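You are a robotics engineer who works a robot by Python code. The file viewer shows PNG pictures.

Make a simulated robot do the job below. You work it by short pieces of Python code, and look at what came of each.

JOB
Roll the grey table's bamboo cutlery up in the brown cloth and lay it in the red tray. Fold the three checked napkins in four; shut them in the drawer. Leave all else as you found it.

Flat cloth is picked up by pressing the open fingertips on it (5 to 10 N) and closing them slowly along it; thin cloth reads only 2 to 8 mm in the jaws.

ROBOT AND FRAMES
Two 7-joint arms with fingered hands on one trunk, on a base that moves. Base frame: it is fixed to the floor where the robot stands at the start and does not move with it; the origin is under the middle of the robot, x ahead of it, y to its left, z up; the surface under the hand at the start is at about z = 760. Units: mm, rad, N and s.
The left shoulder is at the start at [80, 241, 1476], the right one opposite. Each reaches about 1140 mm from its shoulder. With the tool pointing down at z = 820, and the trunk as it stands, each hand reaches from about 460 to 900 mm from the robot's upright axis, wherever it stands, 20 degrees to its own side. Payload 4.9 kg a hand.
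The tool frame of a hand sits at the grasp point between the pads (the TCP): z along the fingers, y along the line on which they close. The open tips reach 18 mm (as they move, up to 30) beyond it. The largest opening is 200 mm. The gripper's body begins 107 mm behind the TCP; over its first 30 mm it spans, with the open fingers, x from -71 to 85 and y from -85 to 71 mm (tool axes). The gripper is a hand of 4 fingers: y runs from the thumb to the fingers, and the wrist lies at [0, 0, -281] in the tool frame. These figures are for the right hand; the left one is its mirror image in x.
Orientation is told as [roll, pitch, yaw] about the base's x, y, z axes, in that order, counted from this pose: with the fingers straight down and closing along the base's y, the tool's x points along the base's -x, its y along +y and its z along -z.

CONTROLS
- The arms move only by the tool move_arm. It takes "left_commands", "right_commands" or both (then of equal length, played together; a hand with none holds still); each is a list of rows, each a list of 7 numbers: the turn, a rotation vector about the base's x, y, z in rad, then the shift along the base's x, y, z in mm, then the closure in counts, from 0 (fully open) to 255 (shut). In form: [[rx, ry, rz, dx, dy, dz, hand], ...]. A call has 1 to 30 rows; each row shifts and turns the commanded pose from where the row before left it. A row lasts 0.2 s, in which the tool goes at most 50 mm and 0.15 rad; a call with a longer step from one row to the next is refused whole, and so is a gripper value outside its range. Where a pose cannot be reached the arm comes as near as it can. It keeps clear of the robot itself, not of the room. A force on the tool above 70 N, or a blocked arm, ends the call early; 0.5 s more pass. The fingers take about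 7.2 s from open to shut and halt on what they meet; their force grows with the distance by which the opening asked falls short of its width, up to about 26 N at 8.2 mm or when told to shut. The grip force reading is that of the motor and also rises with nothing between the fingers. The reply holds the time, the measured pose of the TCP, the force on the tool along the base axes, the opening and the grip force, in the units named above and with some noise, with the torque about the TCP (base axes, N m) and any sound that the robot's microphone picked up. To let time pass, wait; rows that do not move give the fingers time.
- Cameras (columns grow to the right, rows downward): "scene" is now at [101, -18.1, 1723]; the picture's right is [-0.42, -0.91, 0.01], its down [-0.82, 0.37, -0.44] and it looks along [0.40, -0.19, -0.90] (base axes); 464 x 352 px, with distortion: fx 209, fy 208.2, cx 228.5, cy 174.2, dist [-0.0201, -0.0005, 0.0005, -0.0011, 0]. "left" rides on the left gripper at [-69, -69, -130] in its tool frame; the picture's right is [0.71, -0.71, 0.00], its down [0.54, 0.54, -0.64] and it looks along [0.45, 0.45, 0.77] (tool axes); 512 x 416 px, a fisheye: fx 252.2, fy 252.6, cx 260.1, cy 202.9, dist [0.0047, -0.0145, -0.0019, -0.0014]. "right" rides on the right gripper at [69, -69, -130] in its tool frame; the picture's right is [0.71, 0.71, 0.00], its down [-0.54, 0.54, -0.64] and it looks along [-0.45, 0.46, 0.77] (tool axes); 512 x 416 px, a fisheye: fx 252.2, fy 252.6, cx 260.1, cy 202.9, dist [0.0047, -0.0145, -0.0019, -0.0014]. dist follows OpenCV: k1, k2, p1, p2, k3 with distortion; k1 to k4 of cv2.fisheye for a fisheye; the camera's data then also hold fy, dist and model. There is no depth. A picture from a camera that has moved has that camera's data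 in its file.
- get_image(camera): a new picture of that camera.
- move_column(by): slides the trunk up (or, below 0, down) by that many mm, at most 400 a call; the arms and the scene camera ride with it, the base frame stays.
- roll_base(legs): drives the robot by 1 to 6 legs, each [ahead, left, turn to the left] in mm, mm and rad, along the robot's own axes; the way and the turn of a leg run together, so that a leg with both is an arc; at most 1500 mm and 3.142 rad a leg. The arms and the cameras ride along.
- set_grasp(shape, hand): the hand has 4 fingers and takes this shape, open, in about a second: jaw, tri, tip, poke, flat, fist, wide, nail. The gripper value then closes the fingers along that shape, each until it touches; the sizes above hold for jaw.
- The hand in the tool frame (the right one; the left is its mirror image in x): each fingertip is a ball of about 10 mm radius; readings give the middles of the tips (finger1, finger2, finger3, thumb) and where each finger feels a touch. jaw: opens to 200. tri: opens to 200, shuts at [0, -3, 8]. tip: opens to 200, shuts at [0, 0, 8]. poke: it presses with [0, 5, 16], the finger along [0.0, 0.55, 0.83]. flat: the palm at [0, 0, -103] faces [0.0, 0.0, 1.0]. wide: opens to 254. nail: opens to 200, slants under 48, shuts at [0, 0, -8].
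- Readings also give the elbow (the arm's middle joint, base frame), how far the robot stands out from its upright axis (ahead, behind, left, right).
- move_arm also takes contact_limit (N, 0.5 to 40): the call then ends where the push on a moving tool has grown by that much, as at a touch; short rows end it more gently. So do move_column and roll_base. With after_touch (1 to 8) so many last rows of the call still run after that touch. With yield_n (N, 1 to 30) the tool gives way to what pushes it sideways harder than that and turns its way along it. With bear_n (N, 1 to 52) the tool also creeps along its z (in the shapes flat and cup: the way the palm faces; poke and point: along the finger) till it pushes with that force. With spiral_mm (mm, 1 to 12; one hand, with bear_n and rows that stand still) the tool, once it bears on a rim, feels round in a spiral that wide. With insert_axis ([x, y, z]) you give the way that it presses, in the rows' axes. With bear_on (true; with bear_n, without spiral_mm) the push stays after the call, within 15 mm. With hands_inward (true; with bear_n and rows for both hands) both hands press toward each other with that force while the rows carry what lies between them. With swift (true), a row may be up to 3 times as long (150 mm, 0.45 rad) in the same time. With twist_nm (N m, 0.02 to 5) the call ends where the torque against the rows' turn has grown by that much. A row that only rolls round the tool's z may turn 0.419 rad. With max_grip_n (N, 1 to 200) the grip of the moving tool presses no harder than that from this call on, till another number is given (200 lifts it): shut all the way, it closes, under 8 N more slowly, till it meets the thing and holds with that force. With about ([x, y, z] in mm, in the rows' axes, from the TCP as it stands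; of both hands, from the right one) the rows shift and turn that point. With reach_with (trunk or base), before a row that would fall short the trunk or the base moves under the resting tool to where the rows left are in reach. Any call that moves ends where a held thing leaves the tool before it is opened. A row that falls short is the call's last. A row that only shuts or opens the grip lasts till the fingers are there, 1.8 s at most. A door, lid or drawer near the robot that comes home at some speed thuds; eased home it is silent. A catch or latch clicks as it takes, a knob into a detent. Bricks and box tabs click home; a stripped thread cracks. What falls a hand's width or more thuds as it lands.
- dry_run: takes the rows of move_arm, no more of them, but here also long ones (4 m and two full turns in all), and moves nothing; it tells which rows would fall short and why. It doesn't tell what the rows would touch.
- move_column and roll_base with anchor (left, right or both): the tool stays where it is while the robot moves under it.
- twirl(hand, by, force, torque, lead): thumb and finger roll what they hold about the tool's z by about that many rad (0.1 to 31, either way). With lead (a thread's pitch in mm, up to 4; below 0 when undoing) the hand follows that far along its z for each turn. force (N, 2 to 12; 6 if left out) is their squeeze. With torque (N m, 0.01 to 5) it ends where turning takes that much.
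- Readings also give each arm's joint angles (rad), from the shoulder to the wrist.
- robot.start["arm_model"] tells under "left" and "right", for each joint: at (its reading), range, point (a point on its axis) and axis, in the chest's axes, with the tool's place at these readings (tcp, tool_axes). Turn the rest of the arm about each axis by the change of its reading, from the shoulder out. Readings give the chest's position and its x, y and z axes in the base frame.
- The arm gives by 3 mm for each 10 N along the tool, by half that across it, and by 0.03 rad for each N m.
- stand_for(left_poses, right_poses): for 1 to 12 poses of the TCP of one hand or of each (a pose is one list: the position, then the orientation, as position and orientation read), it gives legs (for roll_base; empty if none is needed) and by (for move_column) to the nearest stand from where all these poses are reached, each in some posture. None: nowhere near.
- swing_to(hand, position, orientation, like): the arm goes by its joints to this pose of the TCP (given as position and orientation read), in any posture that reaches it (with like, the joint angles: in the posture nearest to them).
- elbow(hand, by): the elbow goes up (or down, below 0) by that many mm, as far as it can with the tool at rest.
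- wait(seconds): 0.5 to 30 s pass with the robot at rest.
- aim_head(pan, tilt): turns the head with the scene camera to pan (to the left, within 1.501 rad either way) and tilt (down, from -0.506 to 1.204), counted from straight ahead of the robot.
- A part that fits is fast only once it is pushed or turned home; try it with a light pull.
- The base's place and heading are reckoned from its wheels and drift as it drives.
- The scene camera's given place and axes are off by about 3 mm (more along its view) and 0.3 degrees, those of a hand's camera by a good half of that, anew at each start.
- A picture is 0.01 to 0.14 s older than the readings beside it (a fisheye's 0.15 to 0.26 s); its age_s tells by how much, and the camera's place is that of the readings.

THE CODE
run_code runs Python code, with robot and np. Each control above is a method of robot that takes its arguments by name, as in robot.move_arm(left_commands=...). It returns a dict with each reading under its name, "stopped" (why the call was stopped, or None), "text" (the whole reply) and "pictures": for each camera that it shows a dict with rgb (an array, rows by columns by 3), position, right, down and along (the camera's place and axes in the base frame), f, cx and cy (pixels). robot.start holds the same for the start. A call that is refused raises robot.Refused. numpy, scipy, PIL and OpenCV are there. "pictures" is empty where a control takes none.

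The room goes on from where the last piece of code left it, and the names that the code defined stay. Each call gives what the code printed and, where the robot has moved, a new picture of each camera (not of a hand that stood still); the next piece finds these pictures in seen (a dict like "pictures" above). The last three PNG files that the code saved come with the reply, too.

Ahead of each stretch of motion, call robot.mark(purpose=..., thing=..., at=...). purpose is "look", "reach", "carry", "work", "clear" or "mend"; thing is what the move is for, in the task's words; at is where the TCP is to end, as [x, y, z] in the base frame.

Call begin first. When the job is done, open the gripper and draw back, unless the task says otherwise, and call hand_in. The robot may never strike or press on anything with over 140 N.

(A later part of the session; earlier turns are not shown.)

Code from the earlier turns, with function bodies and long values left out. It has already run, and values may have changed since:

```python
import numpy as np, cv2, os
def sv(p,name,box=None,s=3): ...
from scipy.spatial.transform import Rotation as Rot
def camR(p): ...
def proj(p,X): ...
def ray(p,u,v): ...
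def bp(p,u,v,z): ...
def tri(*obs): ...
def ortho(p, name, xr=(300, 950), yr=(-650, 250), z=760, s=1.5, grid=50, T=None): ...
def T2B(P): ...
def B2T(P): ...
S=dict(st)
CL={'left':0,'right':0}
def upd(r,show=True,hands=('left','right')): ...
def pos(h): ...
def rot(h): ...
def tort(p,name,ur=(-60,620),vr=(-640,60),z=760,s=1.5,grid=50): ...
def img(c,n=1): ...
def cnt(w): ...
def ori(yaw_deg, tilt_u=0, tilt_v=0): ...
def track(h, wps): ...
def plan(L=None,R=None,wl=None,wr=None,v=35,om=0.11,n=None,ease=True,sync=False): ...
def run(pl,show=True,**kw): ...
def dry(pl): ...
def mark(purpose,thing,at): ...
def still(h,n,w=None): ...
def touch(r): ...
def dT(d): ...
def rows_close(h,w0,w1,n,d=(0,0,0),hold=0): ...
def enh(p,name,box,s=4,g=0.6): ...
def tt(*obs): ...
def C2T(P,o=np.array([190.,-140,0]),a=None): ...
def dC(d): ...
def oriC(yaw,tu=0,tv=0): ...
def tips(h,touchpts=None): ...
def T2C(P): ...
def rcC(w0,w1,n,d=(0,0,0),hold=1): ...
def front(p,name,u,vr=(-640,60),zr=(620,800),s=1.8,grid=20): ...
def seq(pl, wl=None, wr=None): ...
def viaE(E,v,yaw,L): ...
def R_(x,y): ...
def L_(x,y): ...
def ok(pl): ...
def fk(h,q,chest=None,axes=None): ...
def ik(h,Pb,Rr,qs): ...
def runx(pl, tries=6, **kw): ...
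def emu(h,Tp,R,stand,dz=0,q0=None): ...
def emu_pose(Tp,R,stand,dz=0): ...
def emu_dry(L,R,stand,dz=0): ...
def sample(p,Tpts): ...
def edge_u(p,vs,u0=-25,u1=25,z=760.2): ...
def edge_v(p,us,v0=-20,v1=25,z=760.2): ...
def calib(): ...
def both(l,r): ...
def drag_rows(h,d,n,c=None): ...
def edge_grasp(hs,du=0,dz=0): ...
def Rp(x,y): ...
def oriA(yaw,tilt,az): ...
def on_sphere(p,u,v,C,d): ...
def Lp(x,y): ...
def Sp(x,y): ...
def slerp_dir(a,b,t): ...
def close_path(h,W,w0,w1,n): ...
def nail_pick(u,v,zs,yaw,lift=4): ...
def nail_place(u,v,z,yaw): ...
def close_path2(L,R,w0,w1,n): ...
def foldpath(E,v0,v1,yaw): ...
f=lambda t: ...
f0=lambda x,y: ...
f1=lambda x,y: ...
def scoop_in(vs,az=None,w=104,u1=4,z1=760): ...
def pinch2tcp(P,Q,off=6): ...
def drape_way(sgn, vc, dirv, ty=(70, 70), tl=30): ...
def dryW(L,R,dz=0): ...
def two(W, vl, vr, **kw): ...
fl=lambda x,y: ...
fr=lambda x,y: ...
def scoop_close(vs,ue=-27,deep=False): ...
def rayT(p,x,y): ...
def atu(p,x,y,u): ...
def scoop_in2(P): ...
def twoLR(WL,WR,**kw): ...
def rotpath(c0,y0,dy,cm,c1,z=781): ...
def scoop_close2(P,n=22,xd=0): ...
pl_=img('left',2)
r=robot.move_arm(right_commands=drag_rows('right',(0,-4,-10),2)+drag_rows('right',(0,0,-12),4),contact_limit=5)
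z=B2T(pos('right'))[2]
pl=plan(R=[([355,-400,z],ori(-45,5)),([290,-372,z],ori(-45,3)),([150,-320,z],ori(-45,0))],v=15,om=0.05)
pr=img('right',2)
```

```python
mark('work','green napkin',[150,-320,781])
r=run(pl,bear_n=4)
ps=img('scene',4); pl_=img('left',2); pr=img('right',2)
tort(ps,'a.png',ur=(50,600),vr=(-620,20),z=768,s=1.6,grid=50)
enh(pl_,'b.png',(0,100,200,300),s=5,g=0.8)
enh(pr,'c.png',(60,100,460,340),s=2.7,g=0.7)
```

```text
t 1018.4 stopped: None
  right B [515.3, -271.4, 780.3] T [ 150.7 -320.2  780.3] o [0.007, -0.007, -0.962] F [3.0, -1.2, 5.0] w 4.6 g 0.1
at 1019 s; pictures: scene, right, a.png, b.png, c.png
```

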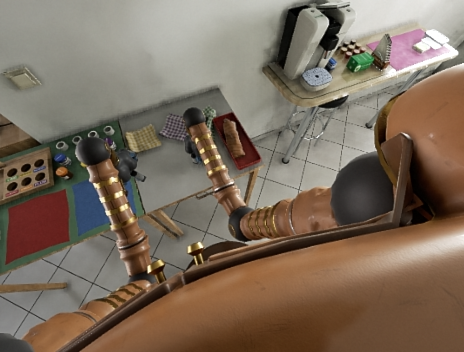

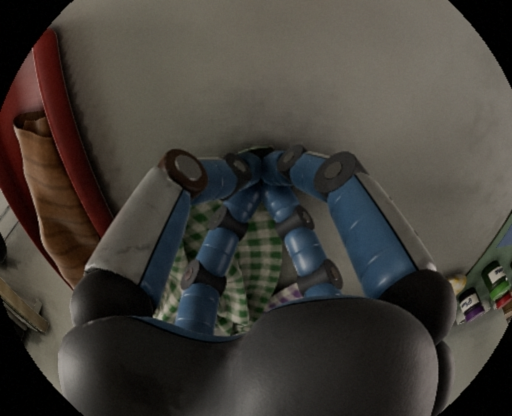

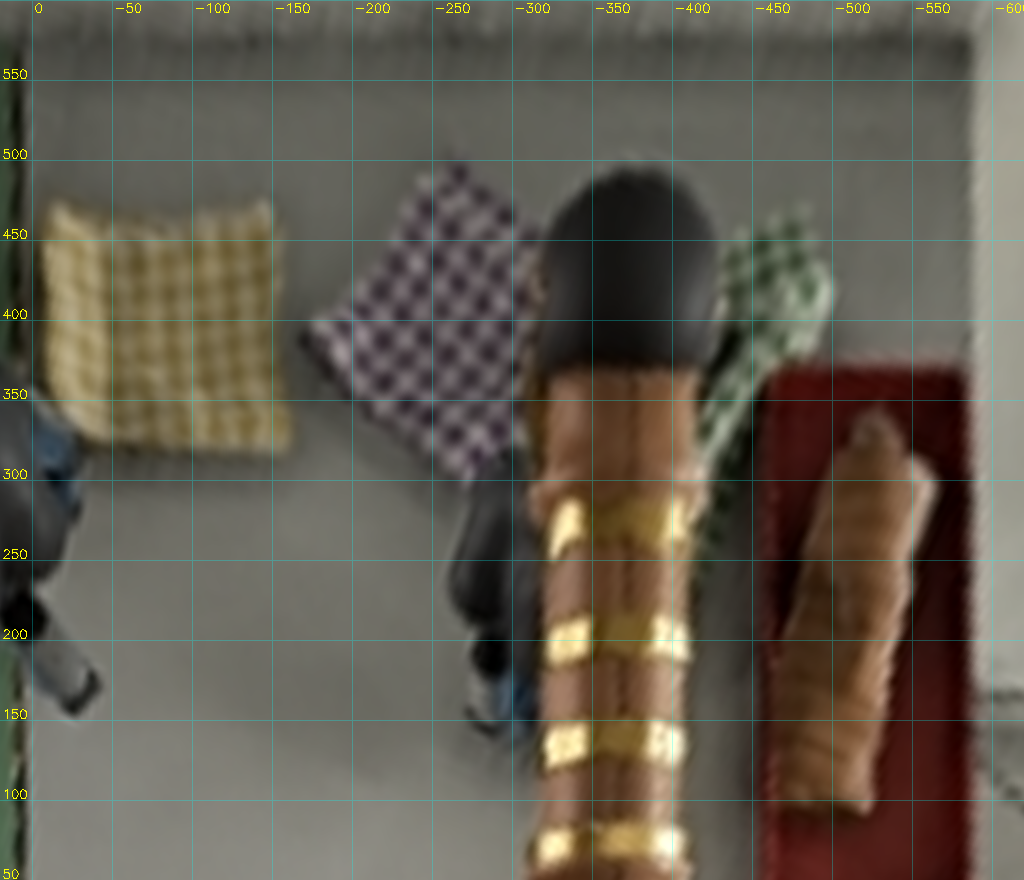

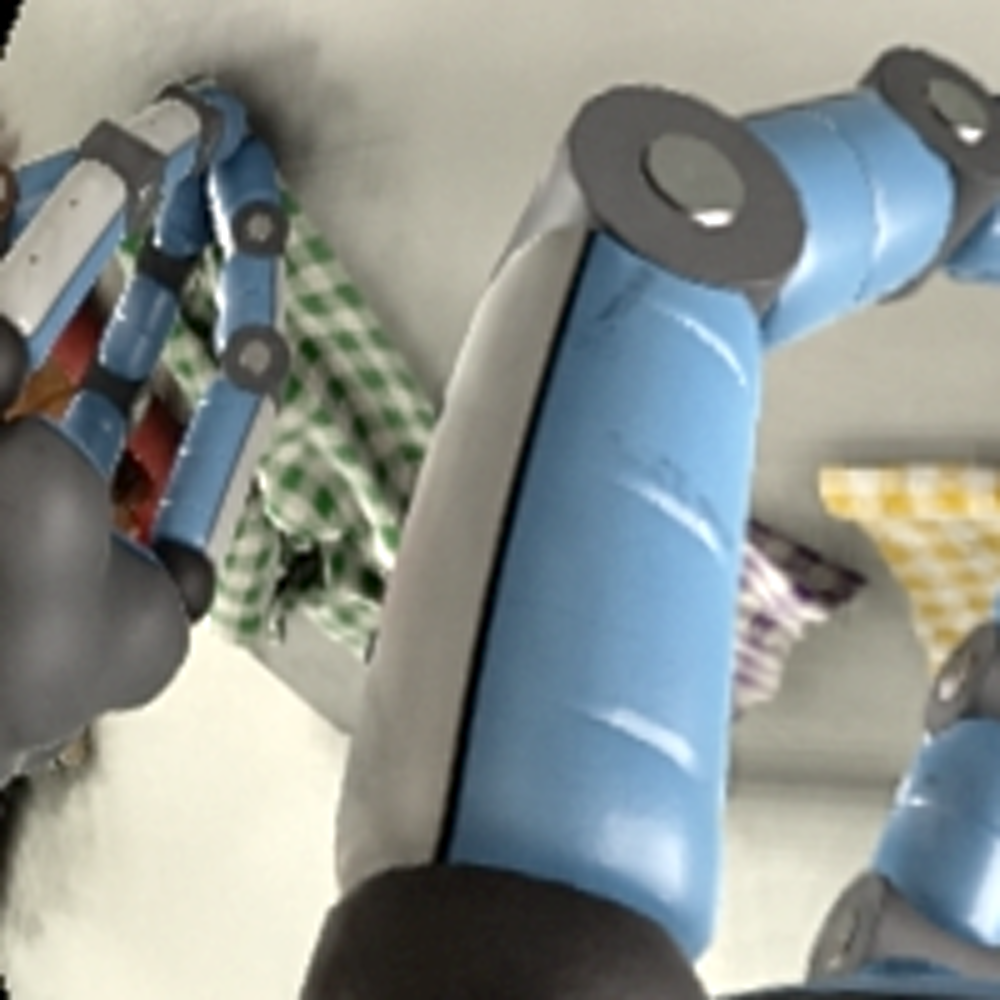

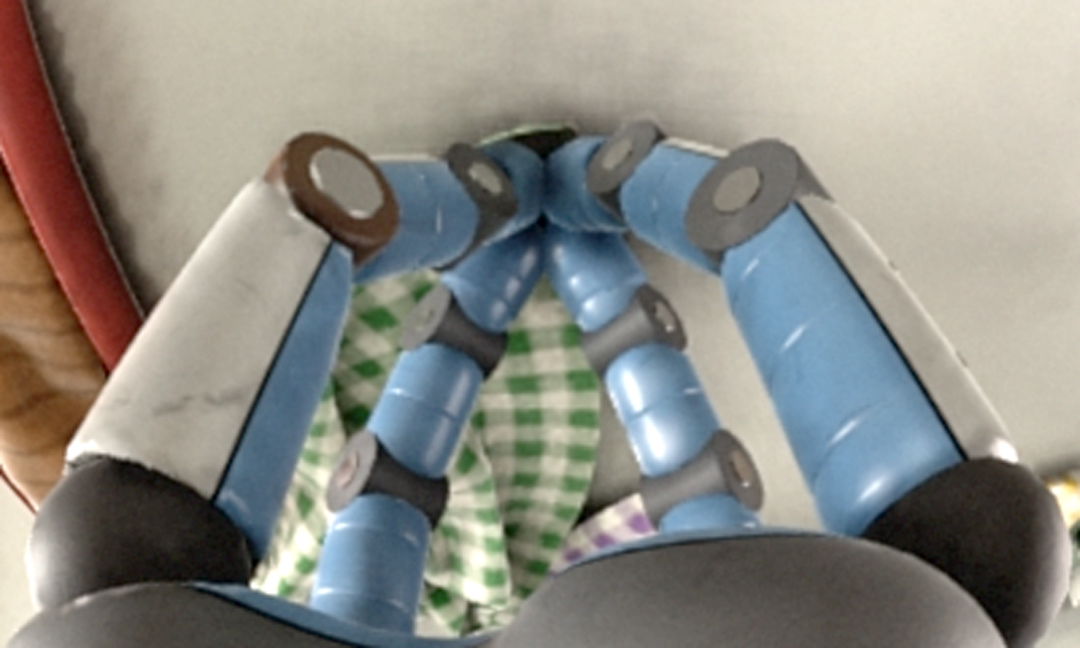

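```python
z=B2T(pos('right'))[2]
pl=plan(R=[([70,-290,z],ori(-47,0)),([32,-215,z],ori(-52,0)),([28,-75,z],ori(-58,0))],L=[([90,95,915],ori(-135,16))],v=17,om=0.05)
print(len(pl['right_commands']))
r=robot.dry_run(**pl); print(r['text'][:300])
```

```text
21
every row is in reach
left fingertips at the last pose, as now bent (base frame): [[497.0, 124.0, 899.0], [551.0, 115.0, 915.0], [561.0, 170.0, 915.0], [507.0, 180.0, 899.0]]
right fingertips at the last pose, as now bent (base frame): [[431.0, 2.0, 770.0], [448.0, -4.0, 769.0], [442.0, -20.0, 770.0
at 1019 s; pictures: scene
```

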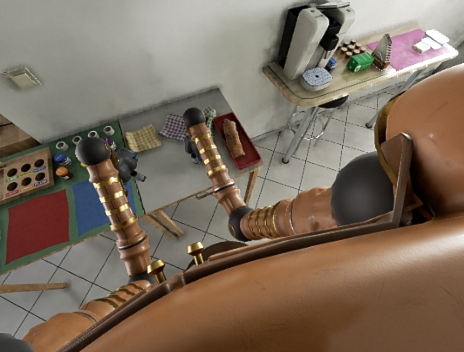

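```python
pl=plan(R=[([70,-290,z],ori(-47,0)),([32,-225,z],ori(-52,0)),([26,-160,z],ori(-56,0))],v=17,om=0.05)
if ok(pl):
    mark('work','green napkin',[26,-160,781])
    r=run(pl,bear_n=4)
ps=img('scene',4); pl_=img('left',2); pr=img('right',2)
tort(ps,'a.png',ur=(-30,520),vr=(-620,20),z=768,s=1.6,grid=50)
enh(pl_,'b.png',(0,50,200,300),s=4,g=0.8)
enh(pr,'c.png',(60,100,460,340),s=2.7,g=0.7)
```

```text
dry: 16 every row is in reach
right fingertips at the last pose, as now bent (base frame): [[414.0, -81.0, 770.0], [431.0, -87.0, 769.0], [425.0, -104.0, 770.0], [408.0, -97.0, 770.0]]
t 1022.3 stopped: None
  right B [419.7, -92.5, 780.2] T [  25.7 -160.5  780.2] o [-0.003, 0.0, -1.145] F [-0.4, -1.8, 2.4] w 4.3 g 0.1
at 1022 s; pictures: scene, right, a.png, b.png, c.png
```

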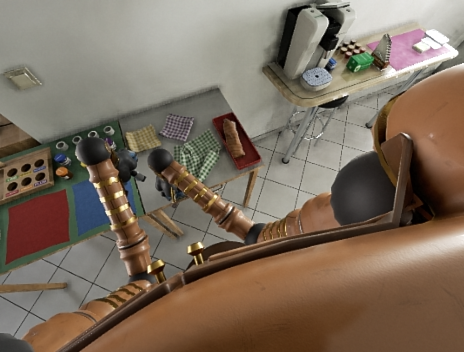

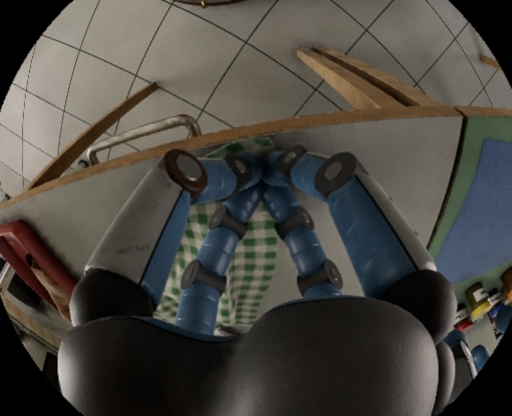

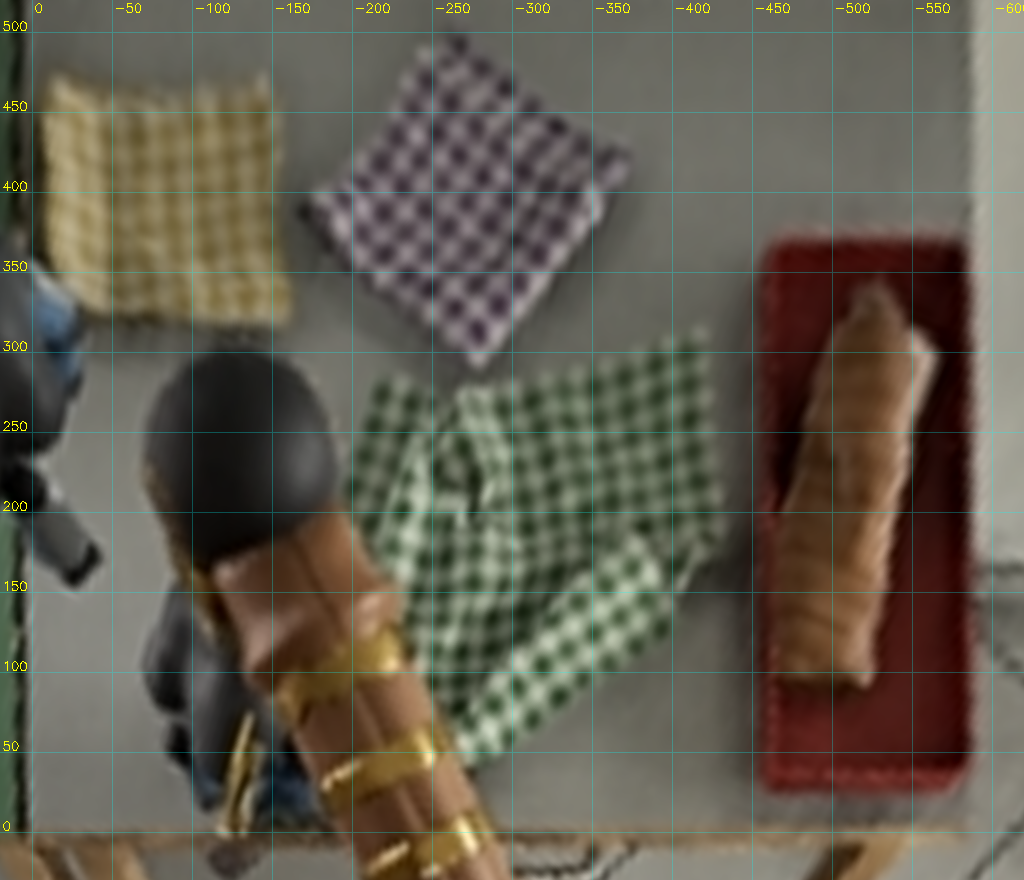

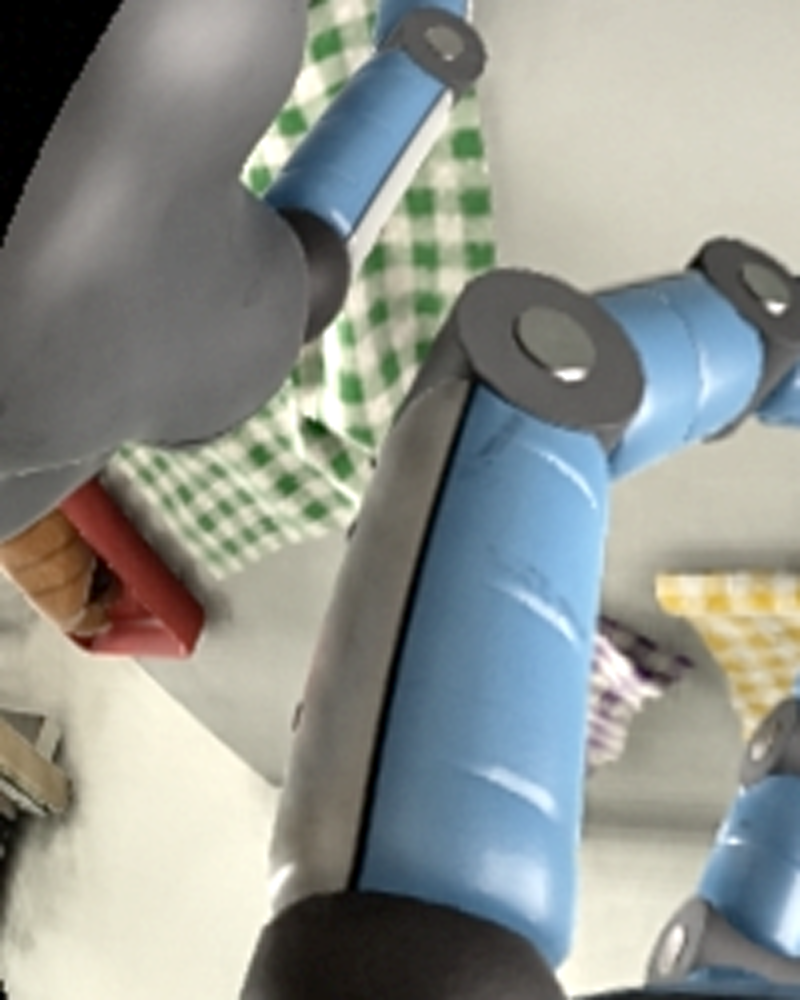

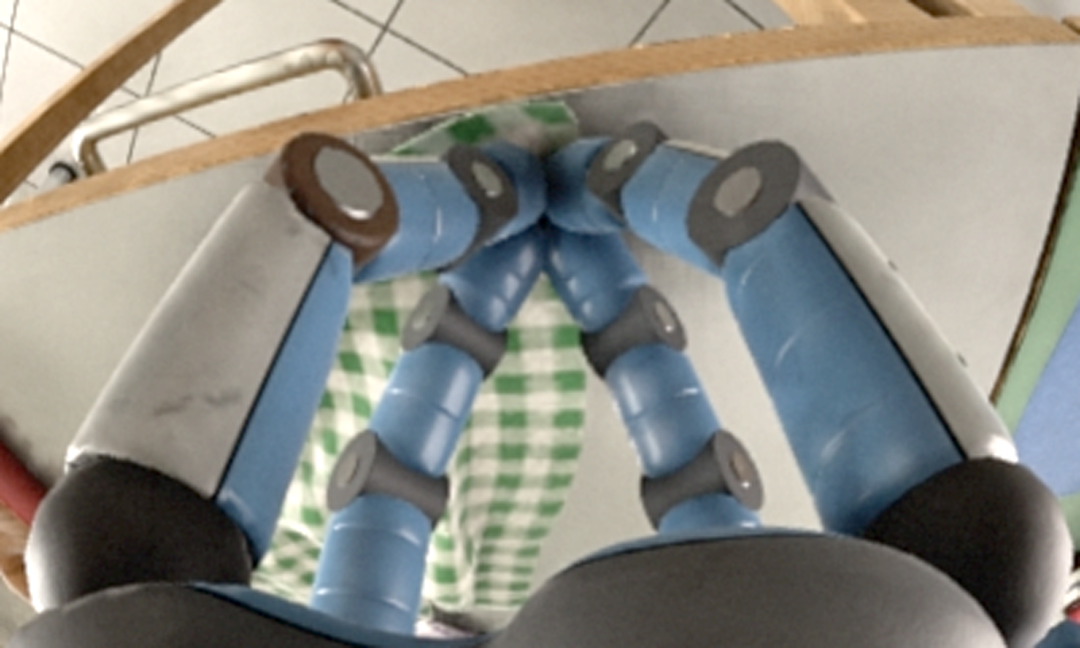

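```python
ps=img('scene',8)
enh(ps,'a.png',(165,122,230,190),s=15,g=0.8)
tort(ps,'b.png',ur=(0,330),vr=(-470,-140),z=770,s=3,grid=50)
```

```text
at 1022 s; pictures: a.png, b.png
```

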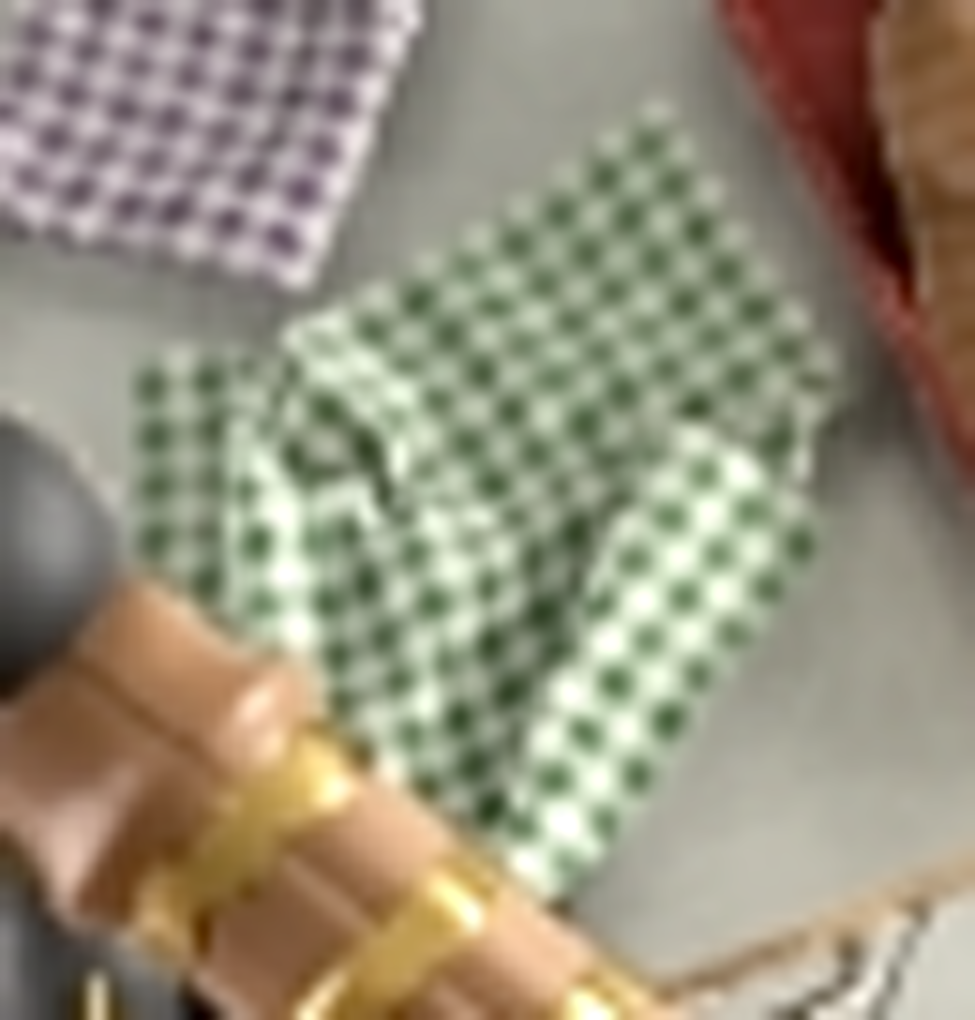

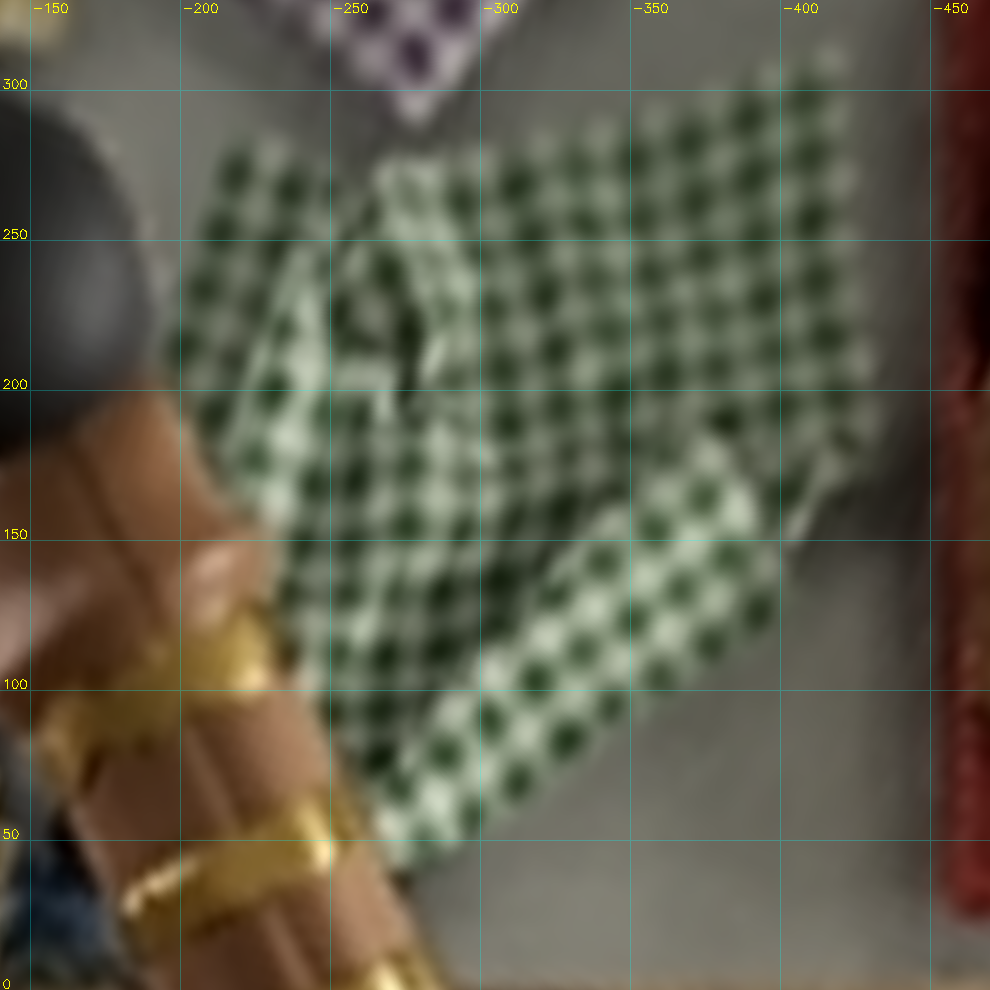

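```python
pl=plan(L=[([122,-18,895],ori(-136,13)),([70,-120,850],ori(-143,5)),([42,-186,810],ori(-147,0)),([41,-188,786],ori(-147,0))],
        R=[([28,-166,810],ori(-54,0)),([70,-300,850],ori(-30,3)),([100,-362,850],ori(-12,4)),([102,-364,845],ori(-10,4))],wl=4,wr=4,v=24,om=0.09,sync=True)
print(len(pl['left_commands']))
if ok(pl):
    mark('reach','green napkin',[41,-188,781])
    r=run(pl)
    pl_=img('left',2); pr=img('right',3)
    tort(pl_,'a.png',ur=(-40,200),vr=(-330,-90),z=765,s=3.5,grid=50)
    tort(pr,'b.png',ur=(0,260),vr=(-480,-220),z=772,s=3.5,grid=50)
    enh(pr,'c.png',(130,40,400,270),s=4,g=0.7)
```

```text
14
dry: 14 every row is in reach
left fingertips at the last pose, as now bent (base frame): [[393.0, -138.0, 778.0], [446.0, -159.0, 778.0], [467.0, -106.0, 778.0], [414.0, -85.0, 778.0]]
right fingertips at the last pose, as now bent (base frame): [[449.0, -301.0, 833.0], [465.0, -294.0, 835.0], [473.0, -310.0, 835.0], [456.0, -318.0, 835.0]]
t 1025.6 stopped: None
  left B [429.7, -122.8, 786.3] T [  40.8 -188.6  786.3] o [0.004, -0.004, -2.737] F [1.5, -0.3, -3.1] w 4.0 g 0.1
  right B [459.7, -305.8, 843.4] T [ 101.8 -363.7  843.4] o [0.012, -0.061, -0.351] F [1.9, -0.6, -0.6] w 3.6 g 0.1
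at 1026 s; pictures: scene, right, left, a.png, b.png, c.png
```

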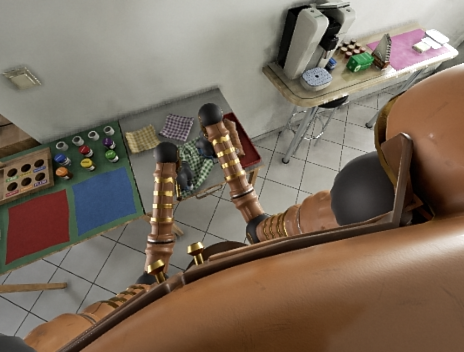

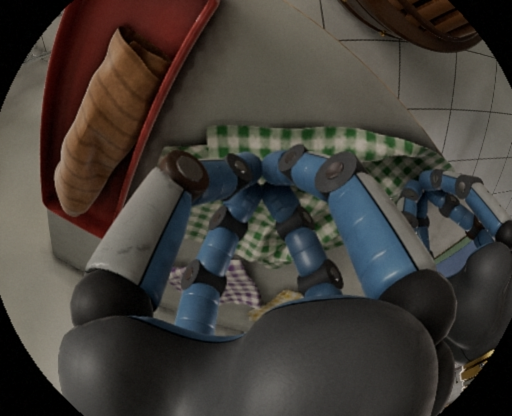

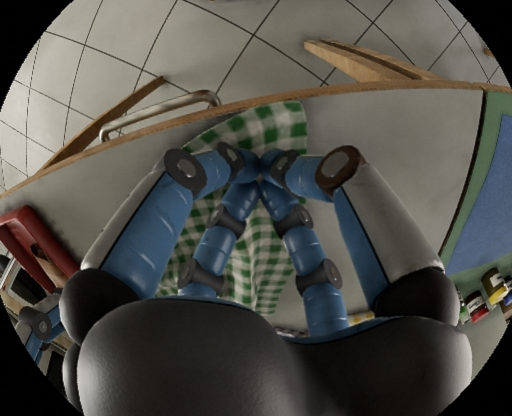

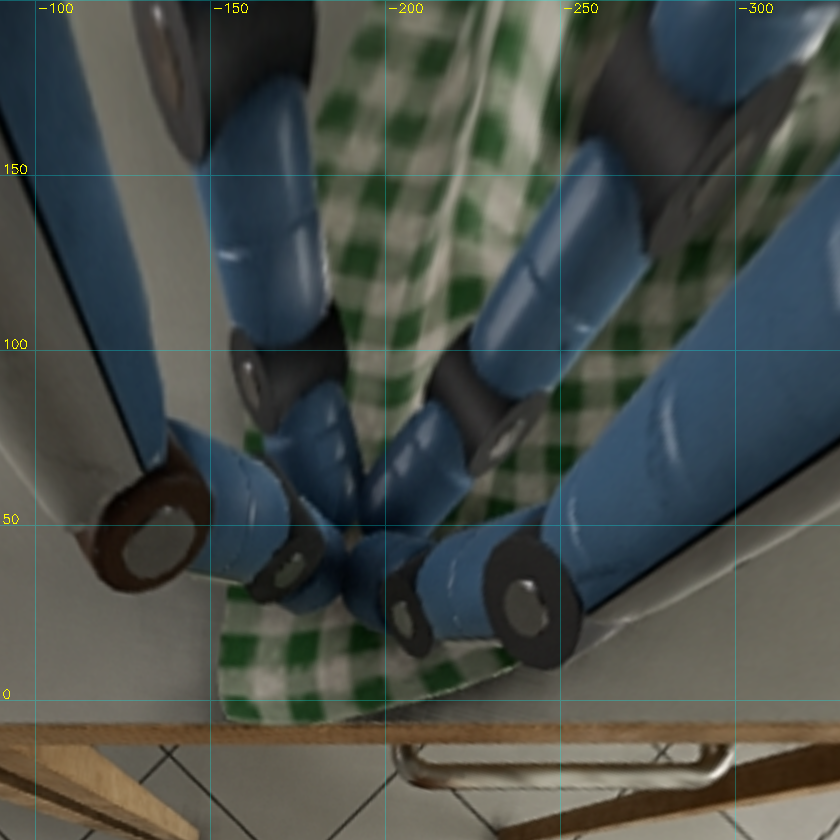

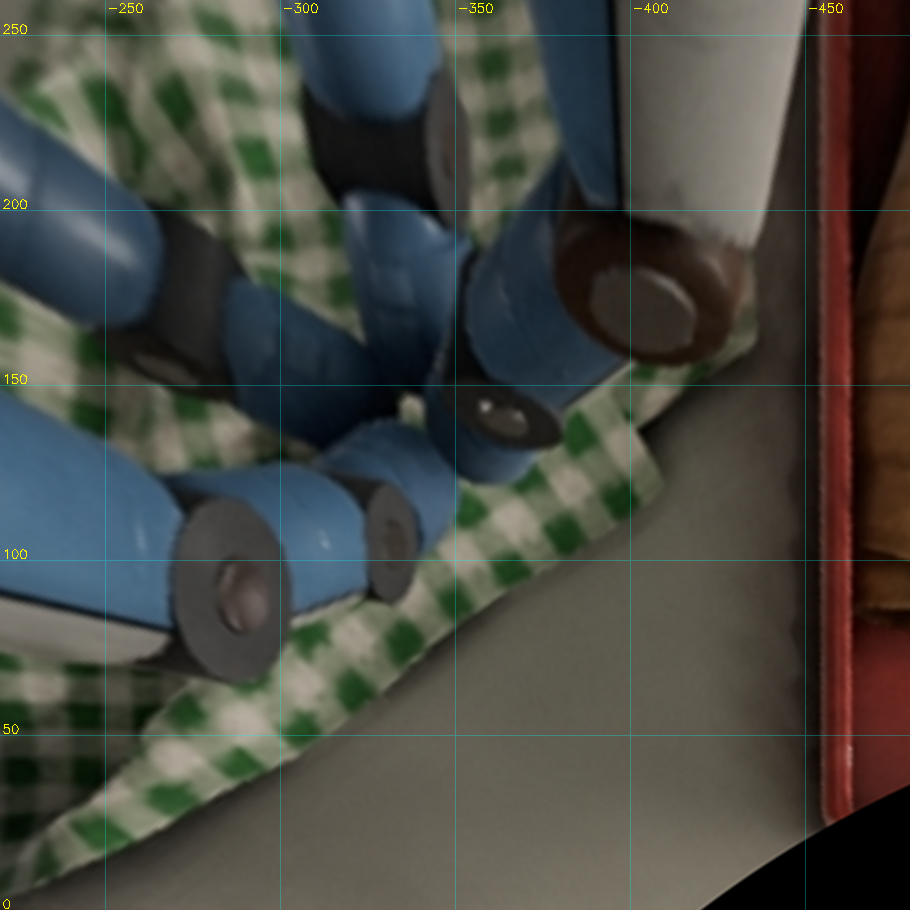

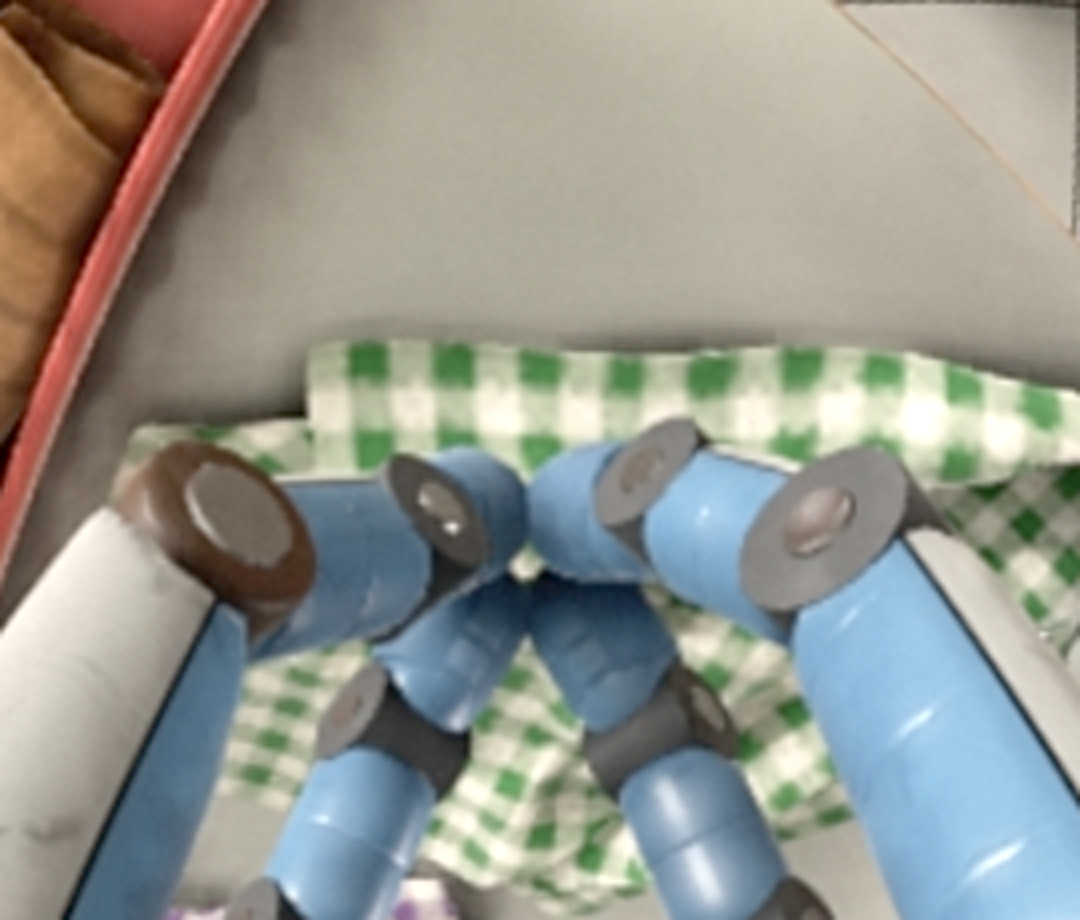

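```python
def toolpt(p,h,x,y):
    R=rot(h)*Rot.from_matrix(np.diag([-1,1,-1.])); 
    o=R.inv().apply(p['position']-pos(h)); d=R.inv().apply(ray(p,x,y))
    res=[]
    for ax in (0,1):
        t=-o[ax]/d[ax]; res.append((o+t*d).round(0).tolist())
    return res
for xy in [(183,170),(238,166),(340,171),(292,158),(203,275),(320,275),(228,217),(297,217)]: print(xy,toolpt(pr,'right',*xy))
```

```text
(183, 170) [[0.0, -51.0, -33.0], [-199.0, 0.0, 247.0]]
(238, 166) [[0.0, -20.0, 6.0], [-28.0, 0.0, 62.0]]
(340, 171) [[0.0, 211.0, 256.0], [52.0, 0.0, -34.0]]
(292, 158) [[0.0, 46.0, 98.0], [27.0, 0.0, 7.0]]
(203, 275) [[0.0, -30.0, -79.0], [-52.0, 0.0, -41.0]]
(320, 275) [[0.0, 54.0, -40.0], [30.0, 0.0, -79.0]]
(228, 217) [[0.0, -22.0, -42.0], [-33.0, 0.0, -1.0]]
(297, 217) [[0.0, 37.0, 2.0], [24.0, 0.0, -44.0]]
at 1026 s; pictures: none, as the robot has not moved
```

```python
Q=oriA(-45,30,35)
pl=plan(R=[([114,-366,822],oriA(-45,22,35)),([119,-365,794],Q)],wr=36,v=12,om=0.07)
print(len(pl['right_commands']))
if ok(pl):
    mark('reach','green napkin',[119,-365,789])
    r=run(pl)
    print([B2T(np.array(t)).round(0).tolist() for t in (S['right_fingertips'].values() if isinstance(S['right_fingertips'],dict) else S['right_fingertips'])])
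    pr=img('right',3)
    tort(pr,'b.png',ur=(0,260),vr=(-480,-220),z=765,s=3.5,grid=50)
    enh(pr,'c.png',(130,40,400,270),s=4,g=0.7)
```

```text
10
dry: 10 every row is in reach
right fingertips at the last pose, as now bent (base frame): [[470.0, -303.0, 781.0], [484.0, -296.0, 791.0], [492.0, -313.0, 791.0], [478.0, -319.0, 781.0]]
t 1028.1 stopped: None
  right B [476.4, -309.9, 793.8] T [ 119.  -364.9  793.8] o [0.386, -0.365, -0.421] F [-0.8, 0.2, -1.2] w 36.3 g 0.1
[[-376.0, -137.0, 8.0], [-408.0, -114.0, 8.0], [-431.0, -146.0, 8.0], [-400.0, -169.0, 8.0]]
at 1028 s; pictures: scene, right, b.png, c.png
```

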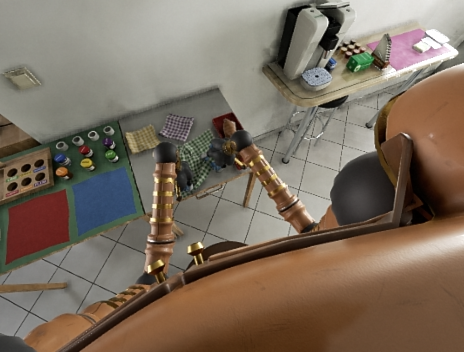

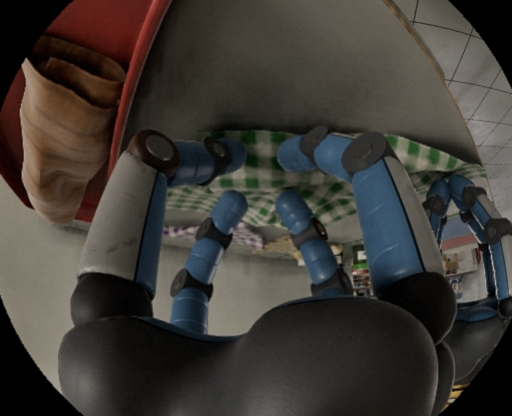

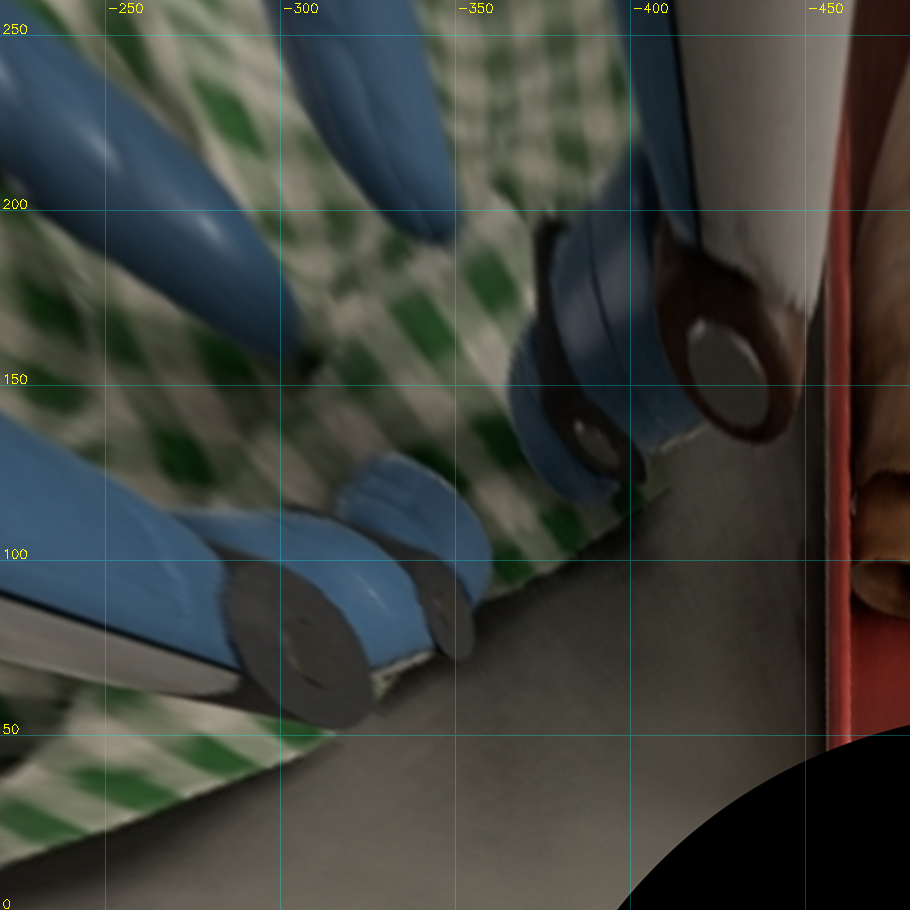

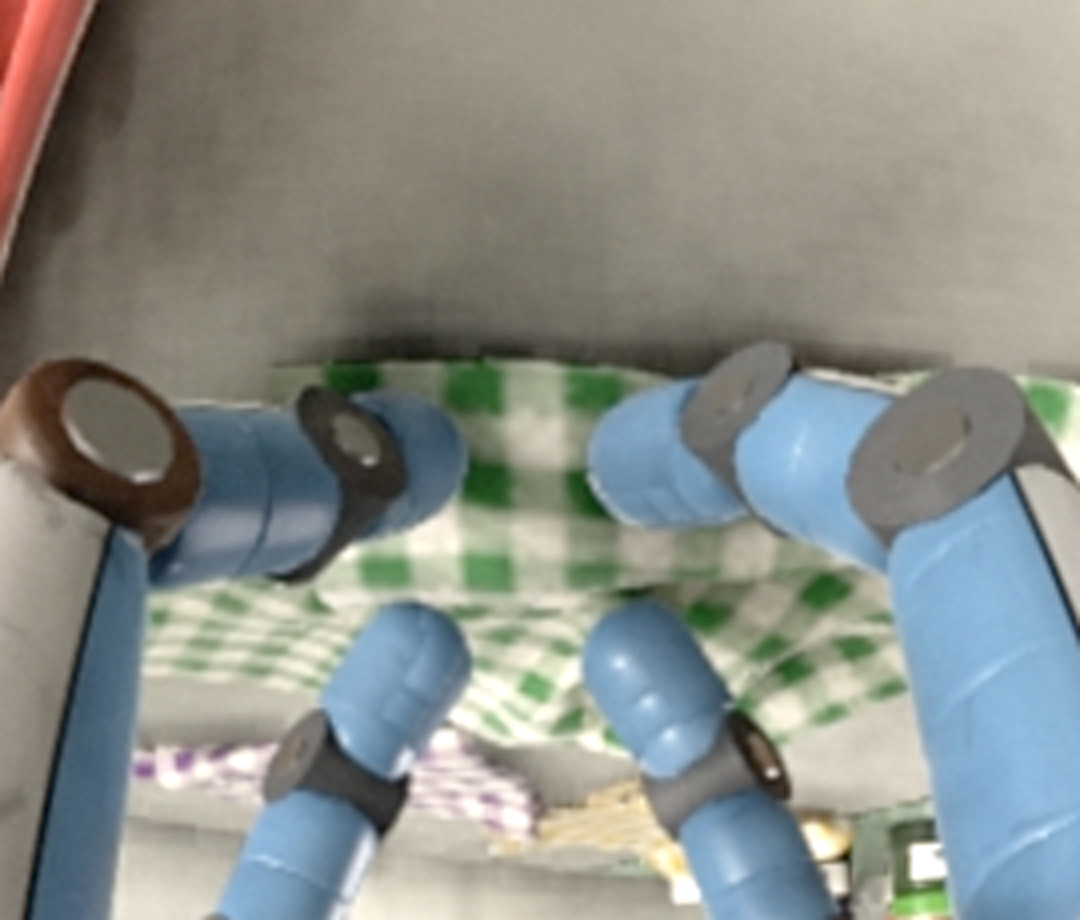

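```python
zl=B2T(pos('left'))[2]; zr=B2T(pos('right'))[2]
def rt(u,v,az): return ([u+13.3*np.cos(np.radians(az)),v+13.3*np.sin(np.radians(az)),zr],oriA(-45,30,az))
pl=plan(L=[([35,-172,zl],ori(-145,0)),([20,-130,zl],ori(-139,0)),([10,-95,zl],ori(-135,0))],R=[rt(60,-366,22),rt(20,-336,8),rt(2,-309,0)],v=12,om=0.05,sync=True)
pre=both(drag_rows('left',(0,0,-4),2)+still('left',3)['left_commands'],drag_rows('right',(-3,-2,-4),2)+still('right',3)['right_commands'])
pl={k:pre[k]+pl[k] for k in pl}
print(len(pl['left_commands']))
if ok(pl):
    mark('work','green napkin',[10,-95,781])
    r=run(pl,bear_n=4)
    pl_=img('left',2); pr=img('right',3); ps=img('scene',4)
    tort(ps,'a.png',ur=(-60,420),vr=(-500,20),z=768,s=1.9,grid=50)
    tort(pl_,'b.png',ur=(-80,160),vr=(-240,0),z=764,s=3.5,grid=50)
    enh(pr,'c.png',(130,40,400,270),s=4,g=0.7)
```

```text
20
dry: 20 every row is in reach
left fingertips at the last pose, as now bent (base frame): [[406.0, -32.0, 773.0], [423.0, -36.0, 773.0], [426.0, -18.0, 773.0], [408.0, -15.0, 773.0]]
right fingertips at the last pose, as now bent (base frame): [[372.0, -216.0, 773.0], [406.0, -222.0, 793.0], [399.0, -261.0, 793.0], [365.0, -255.0, 773.0]]
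t 1032.6 stopped: None
  left B [415.5, -26.1, 780.4] T [ 10.1 -95.8 780.4] o [-0.005, 0.002, -2.532] F [2.9, -0.9, 1.9] w 3.0 g 0.1
  right B [386.6, -238.6, 789.3] T [  18.3 -310.1  789.3] o [0.384, -0.379, -1.024] F [4.9, -6.7, 21.7] w 36.3 g 0.1
at 1033 s; pictures: scene, right, left, a.png, b.png, c.png
```

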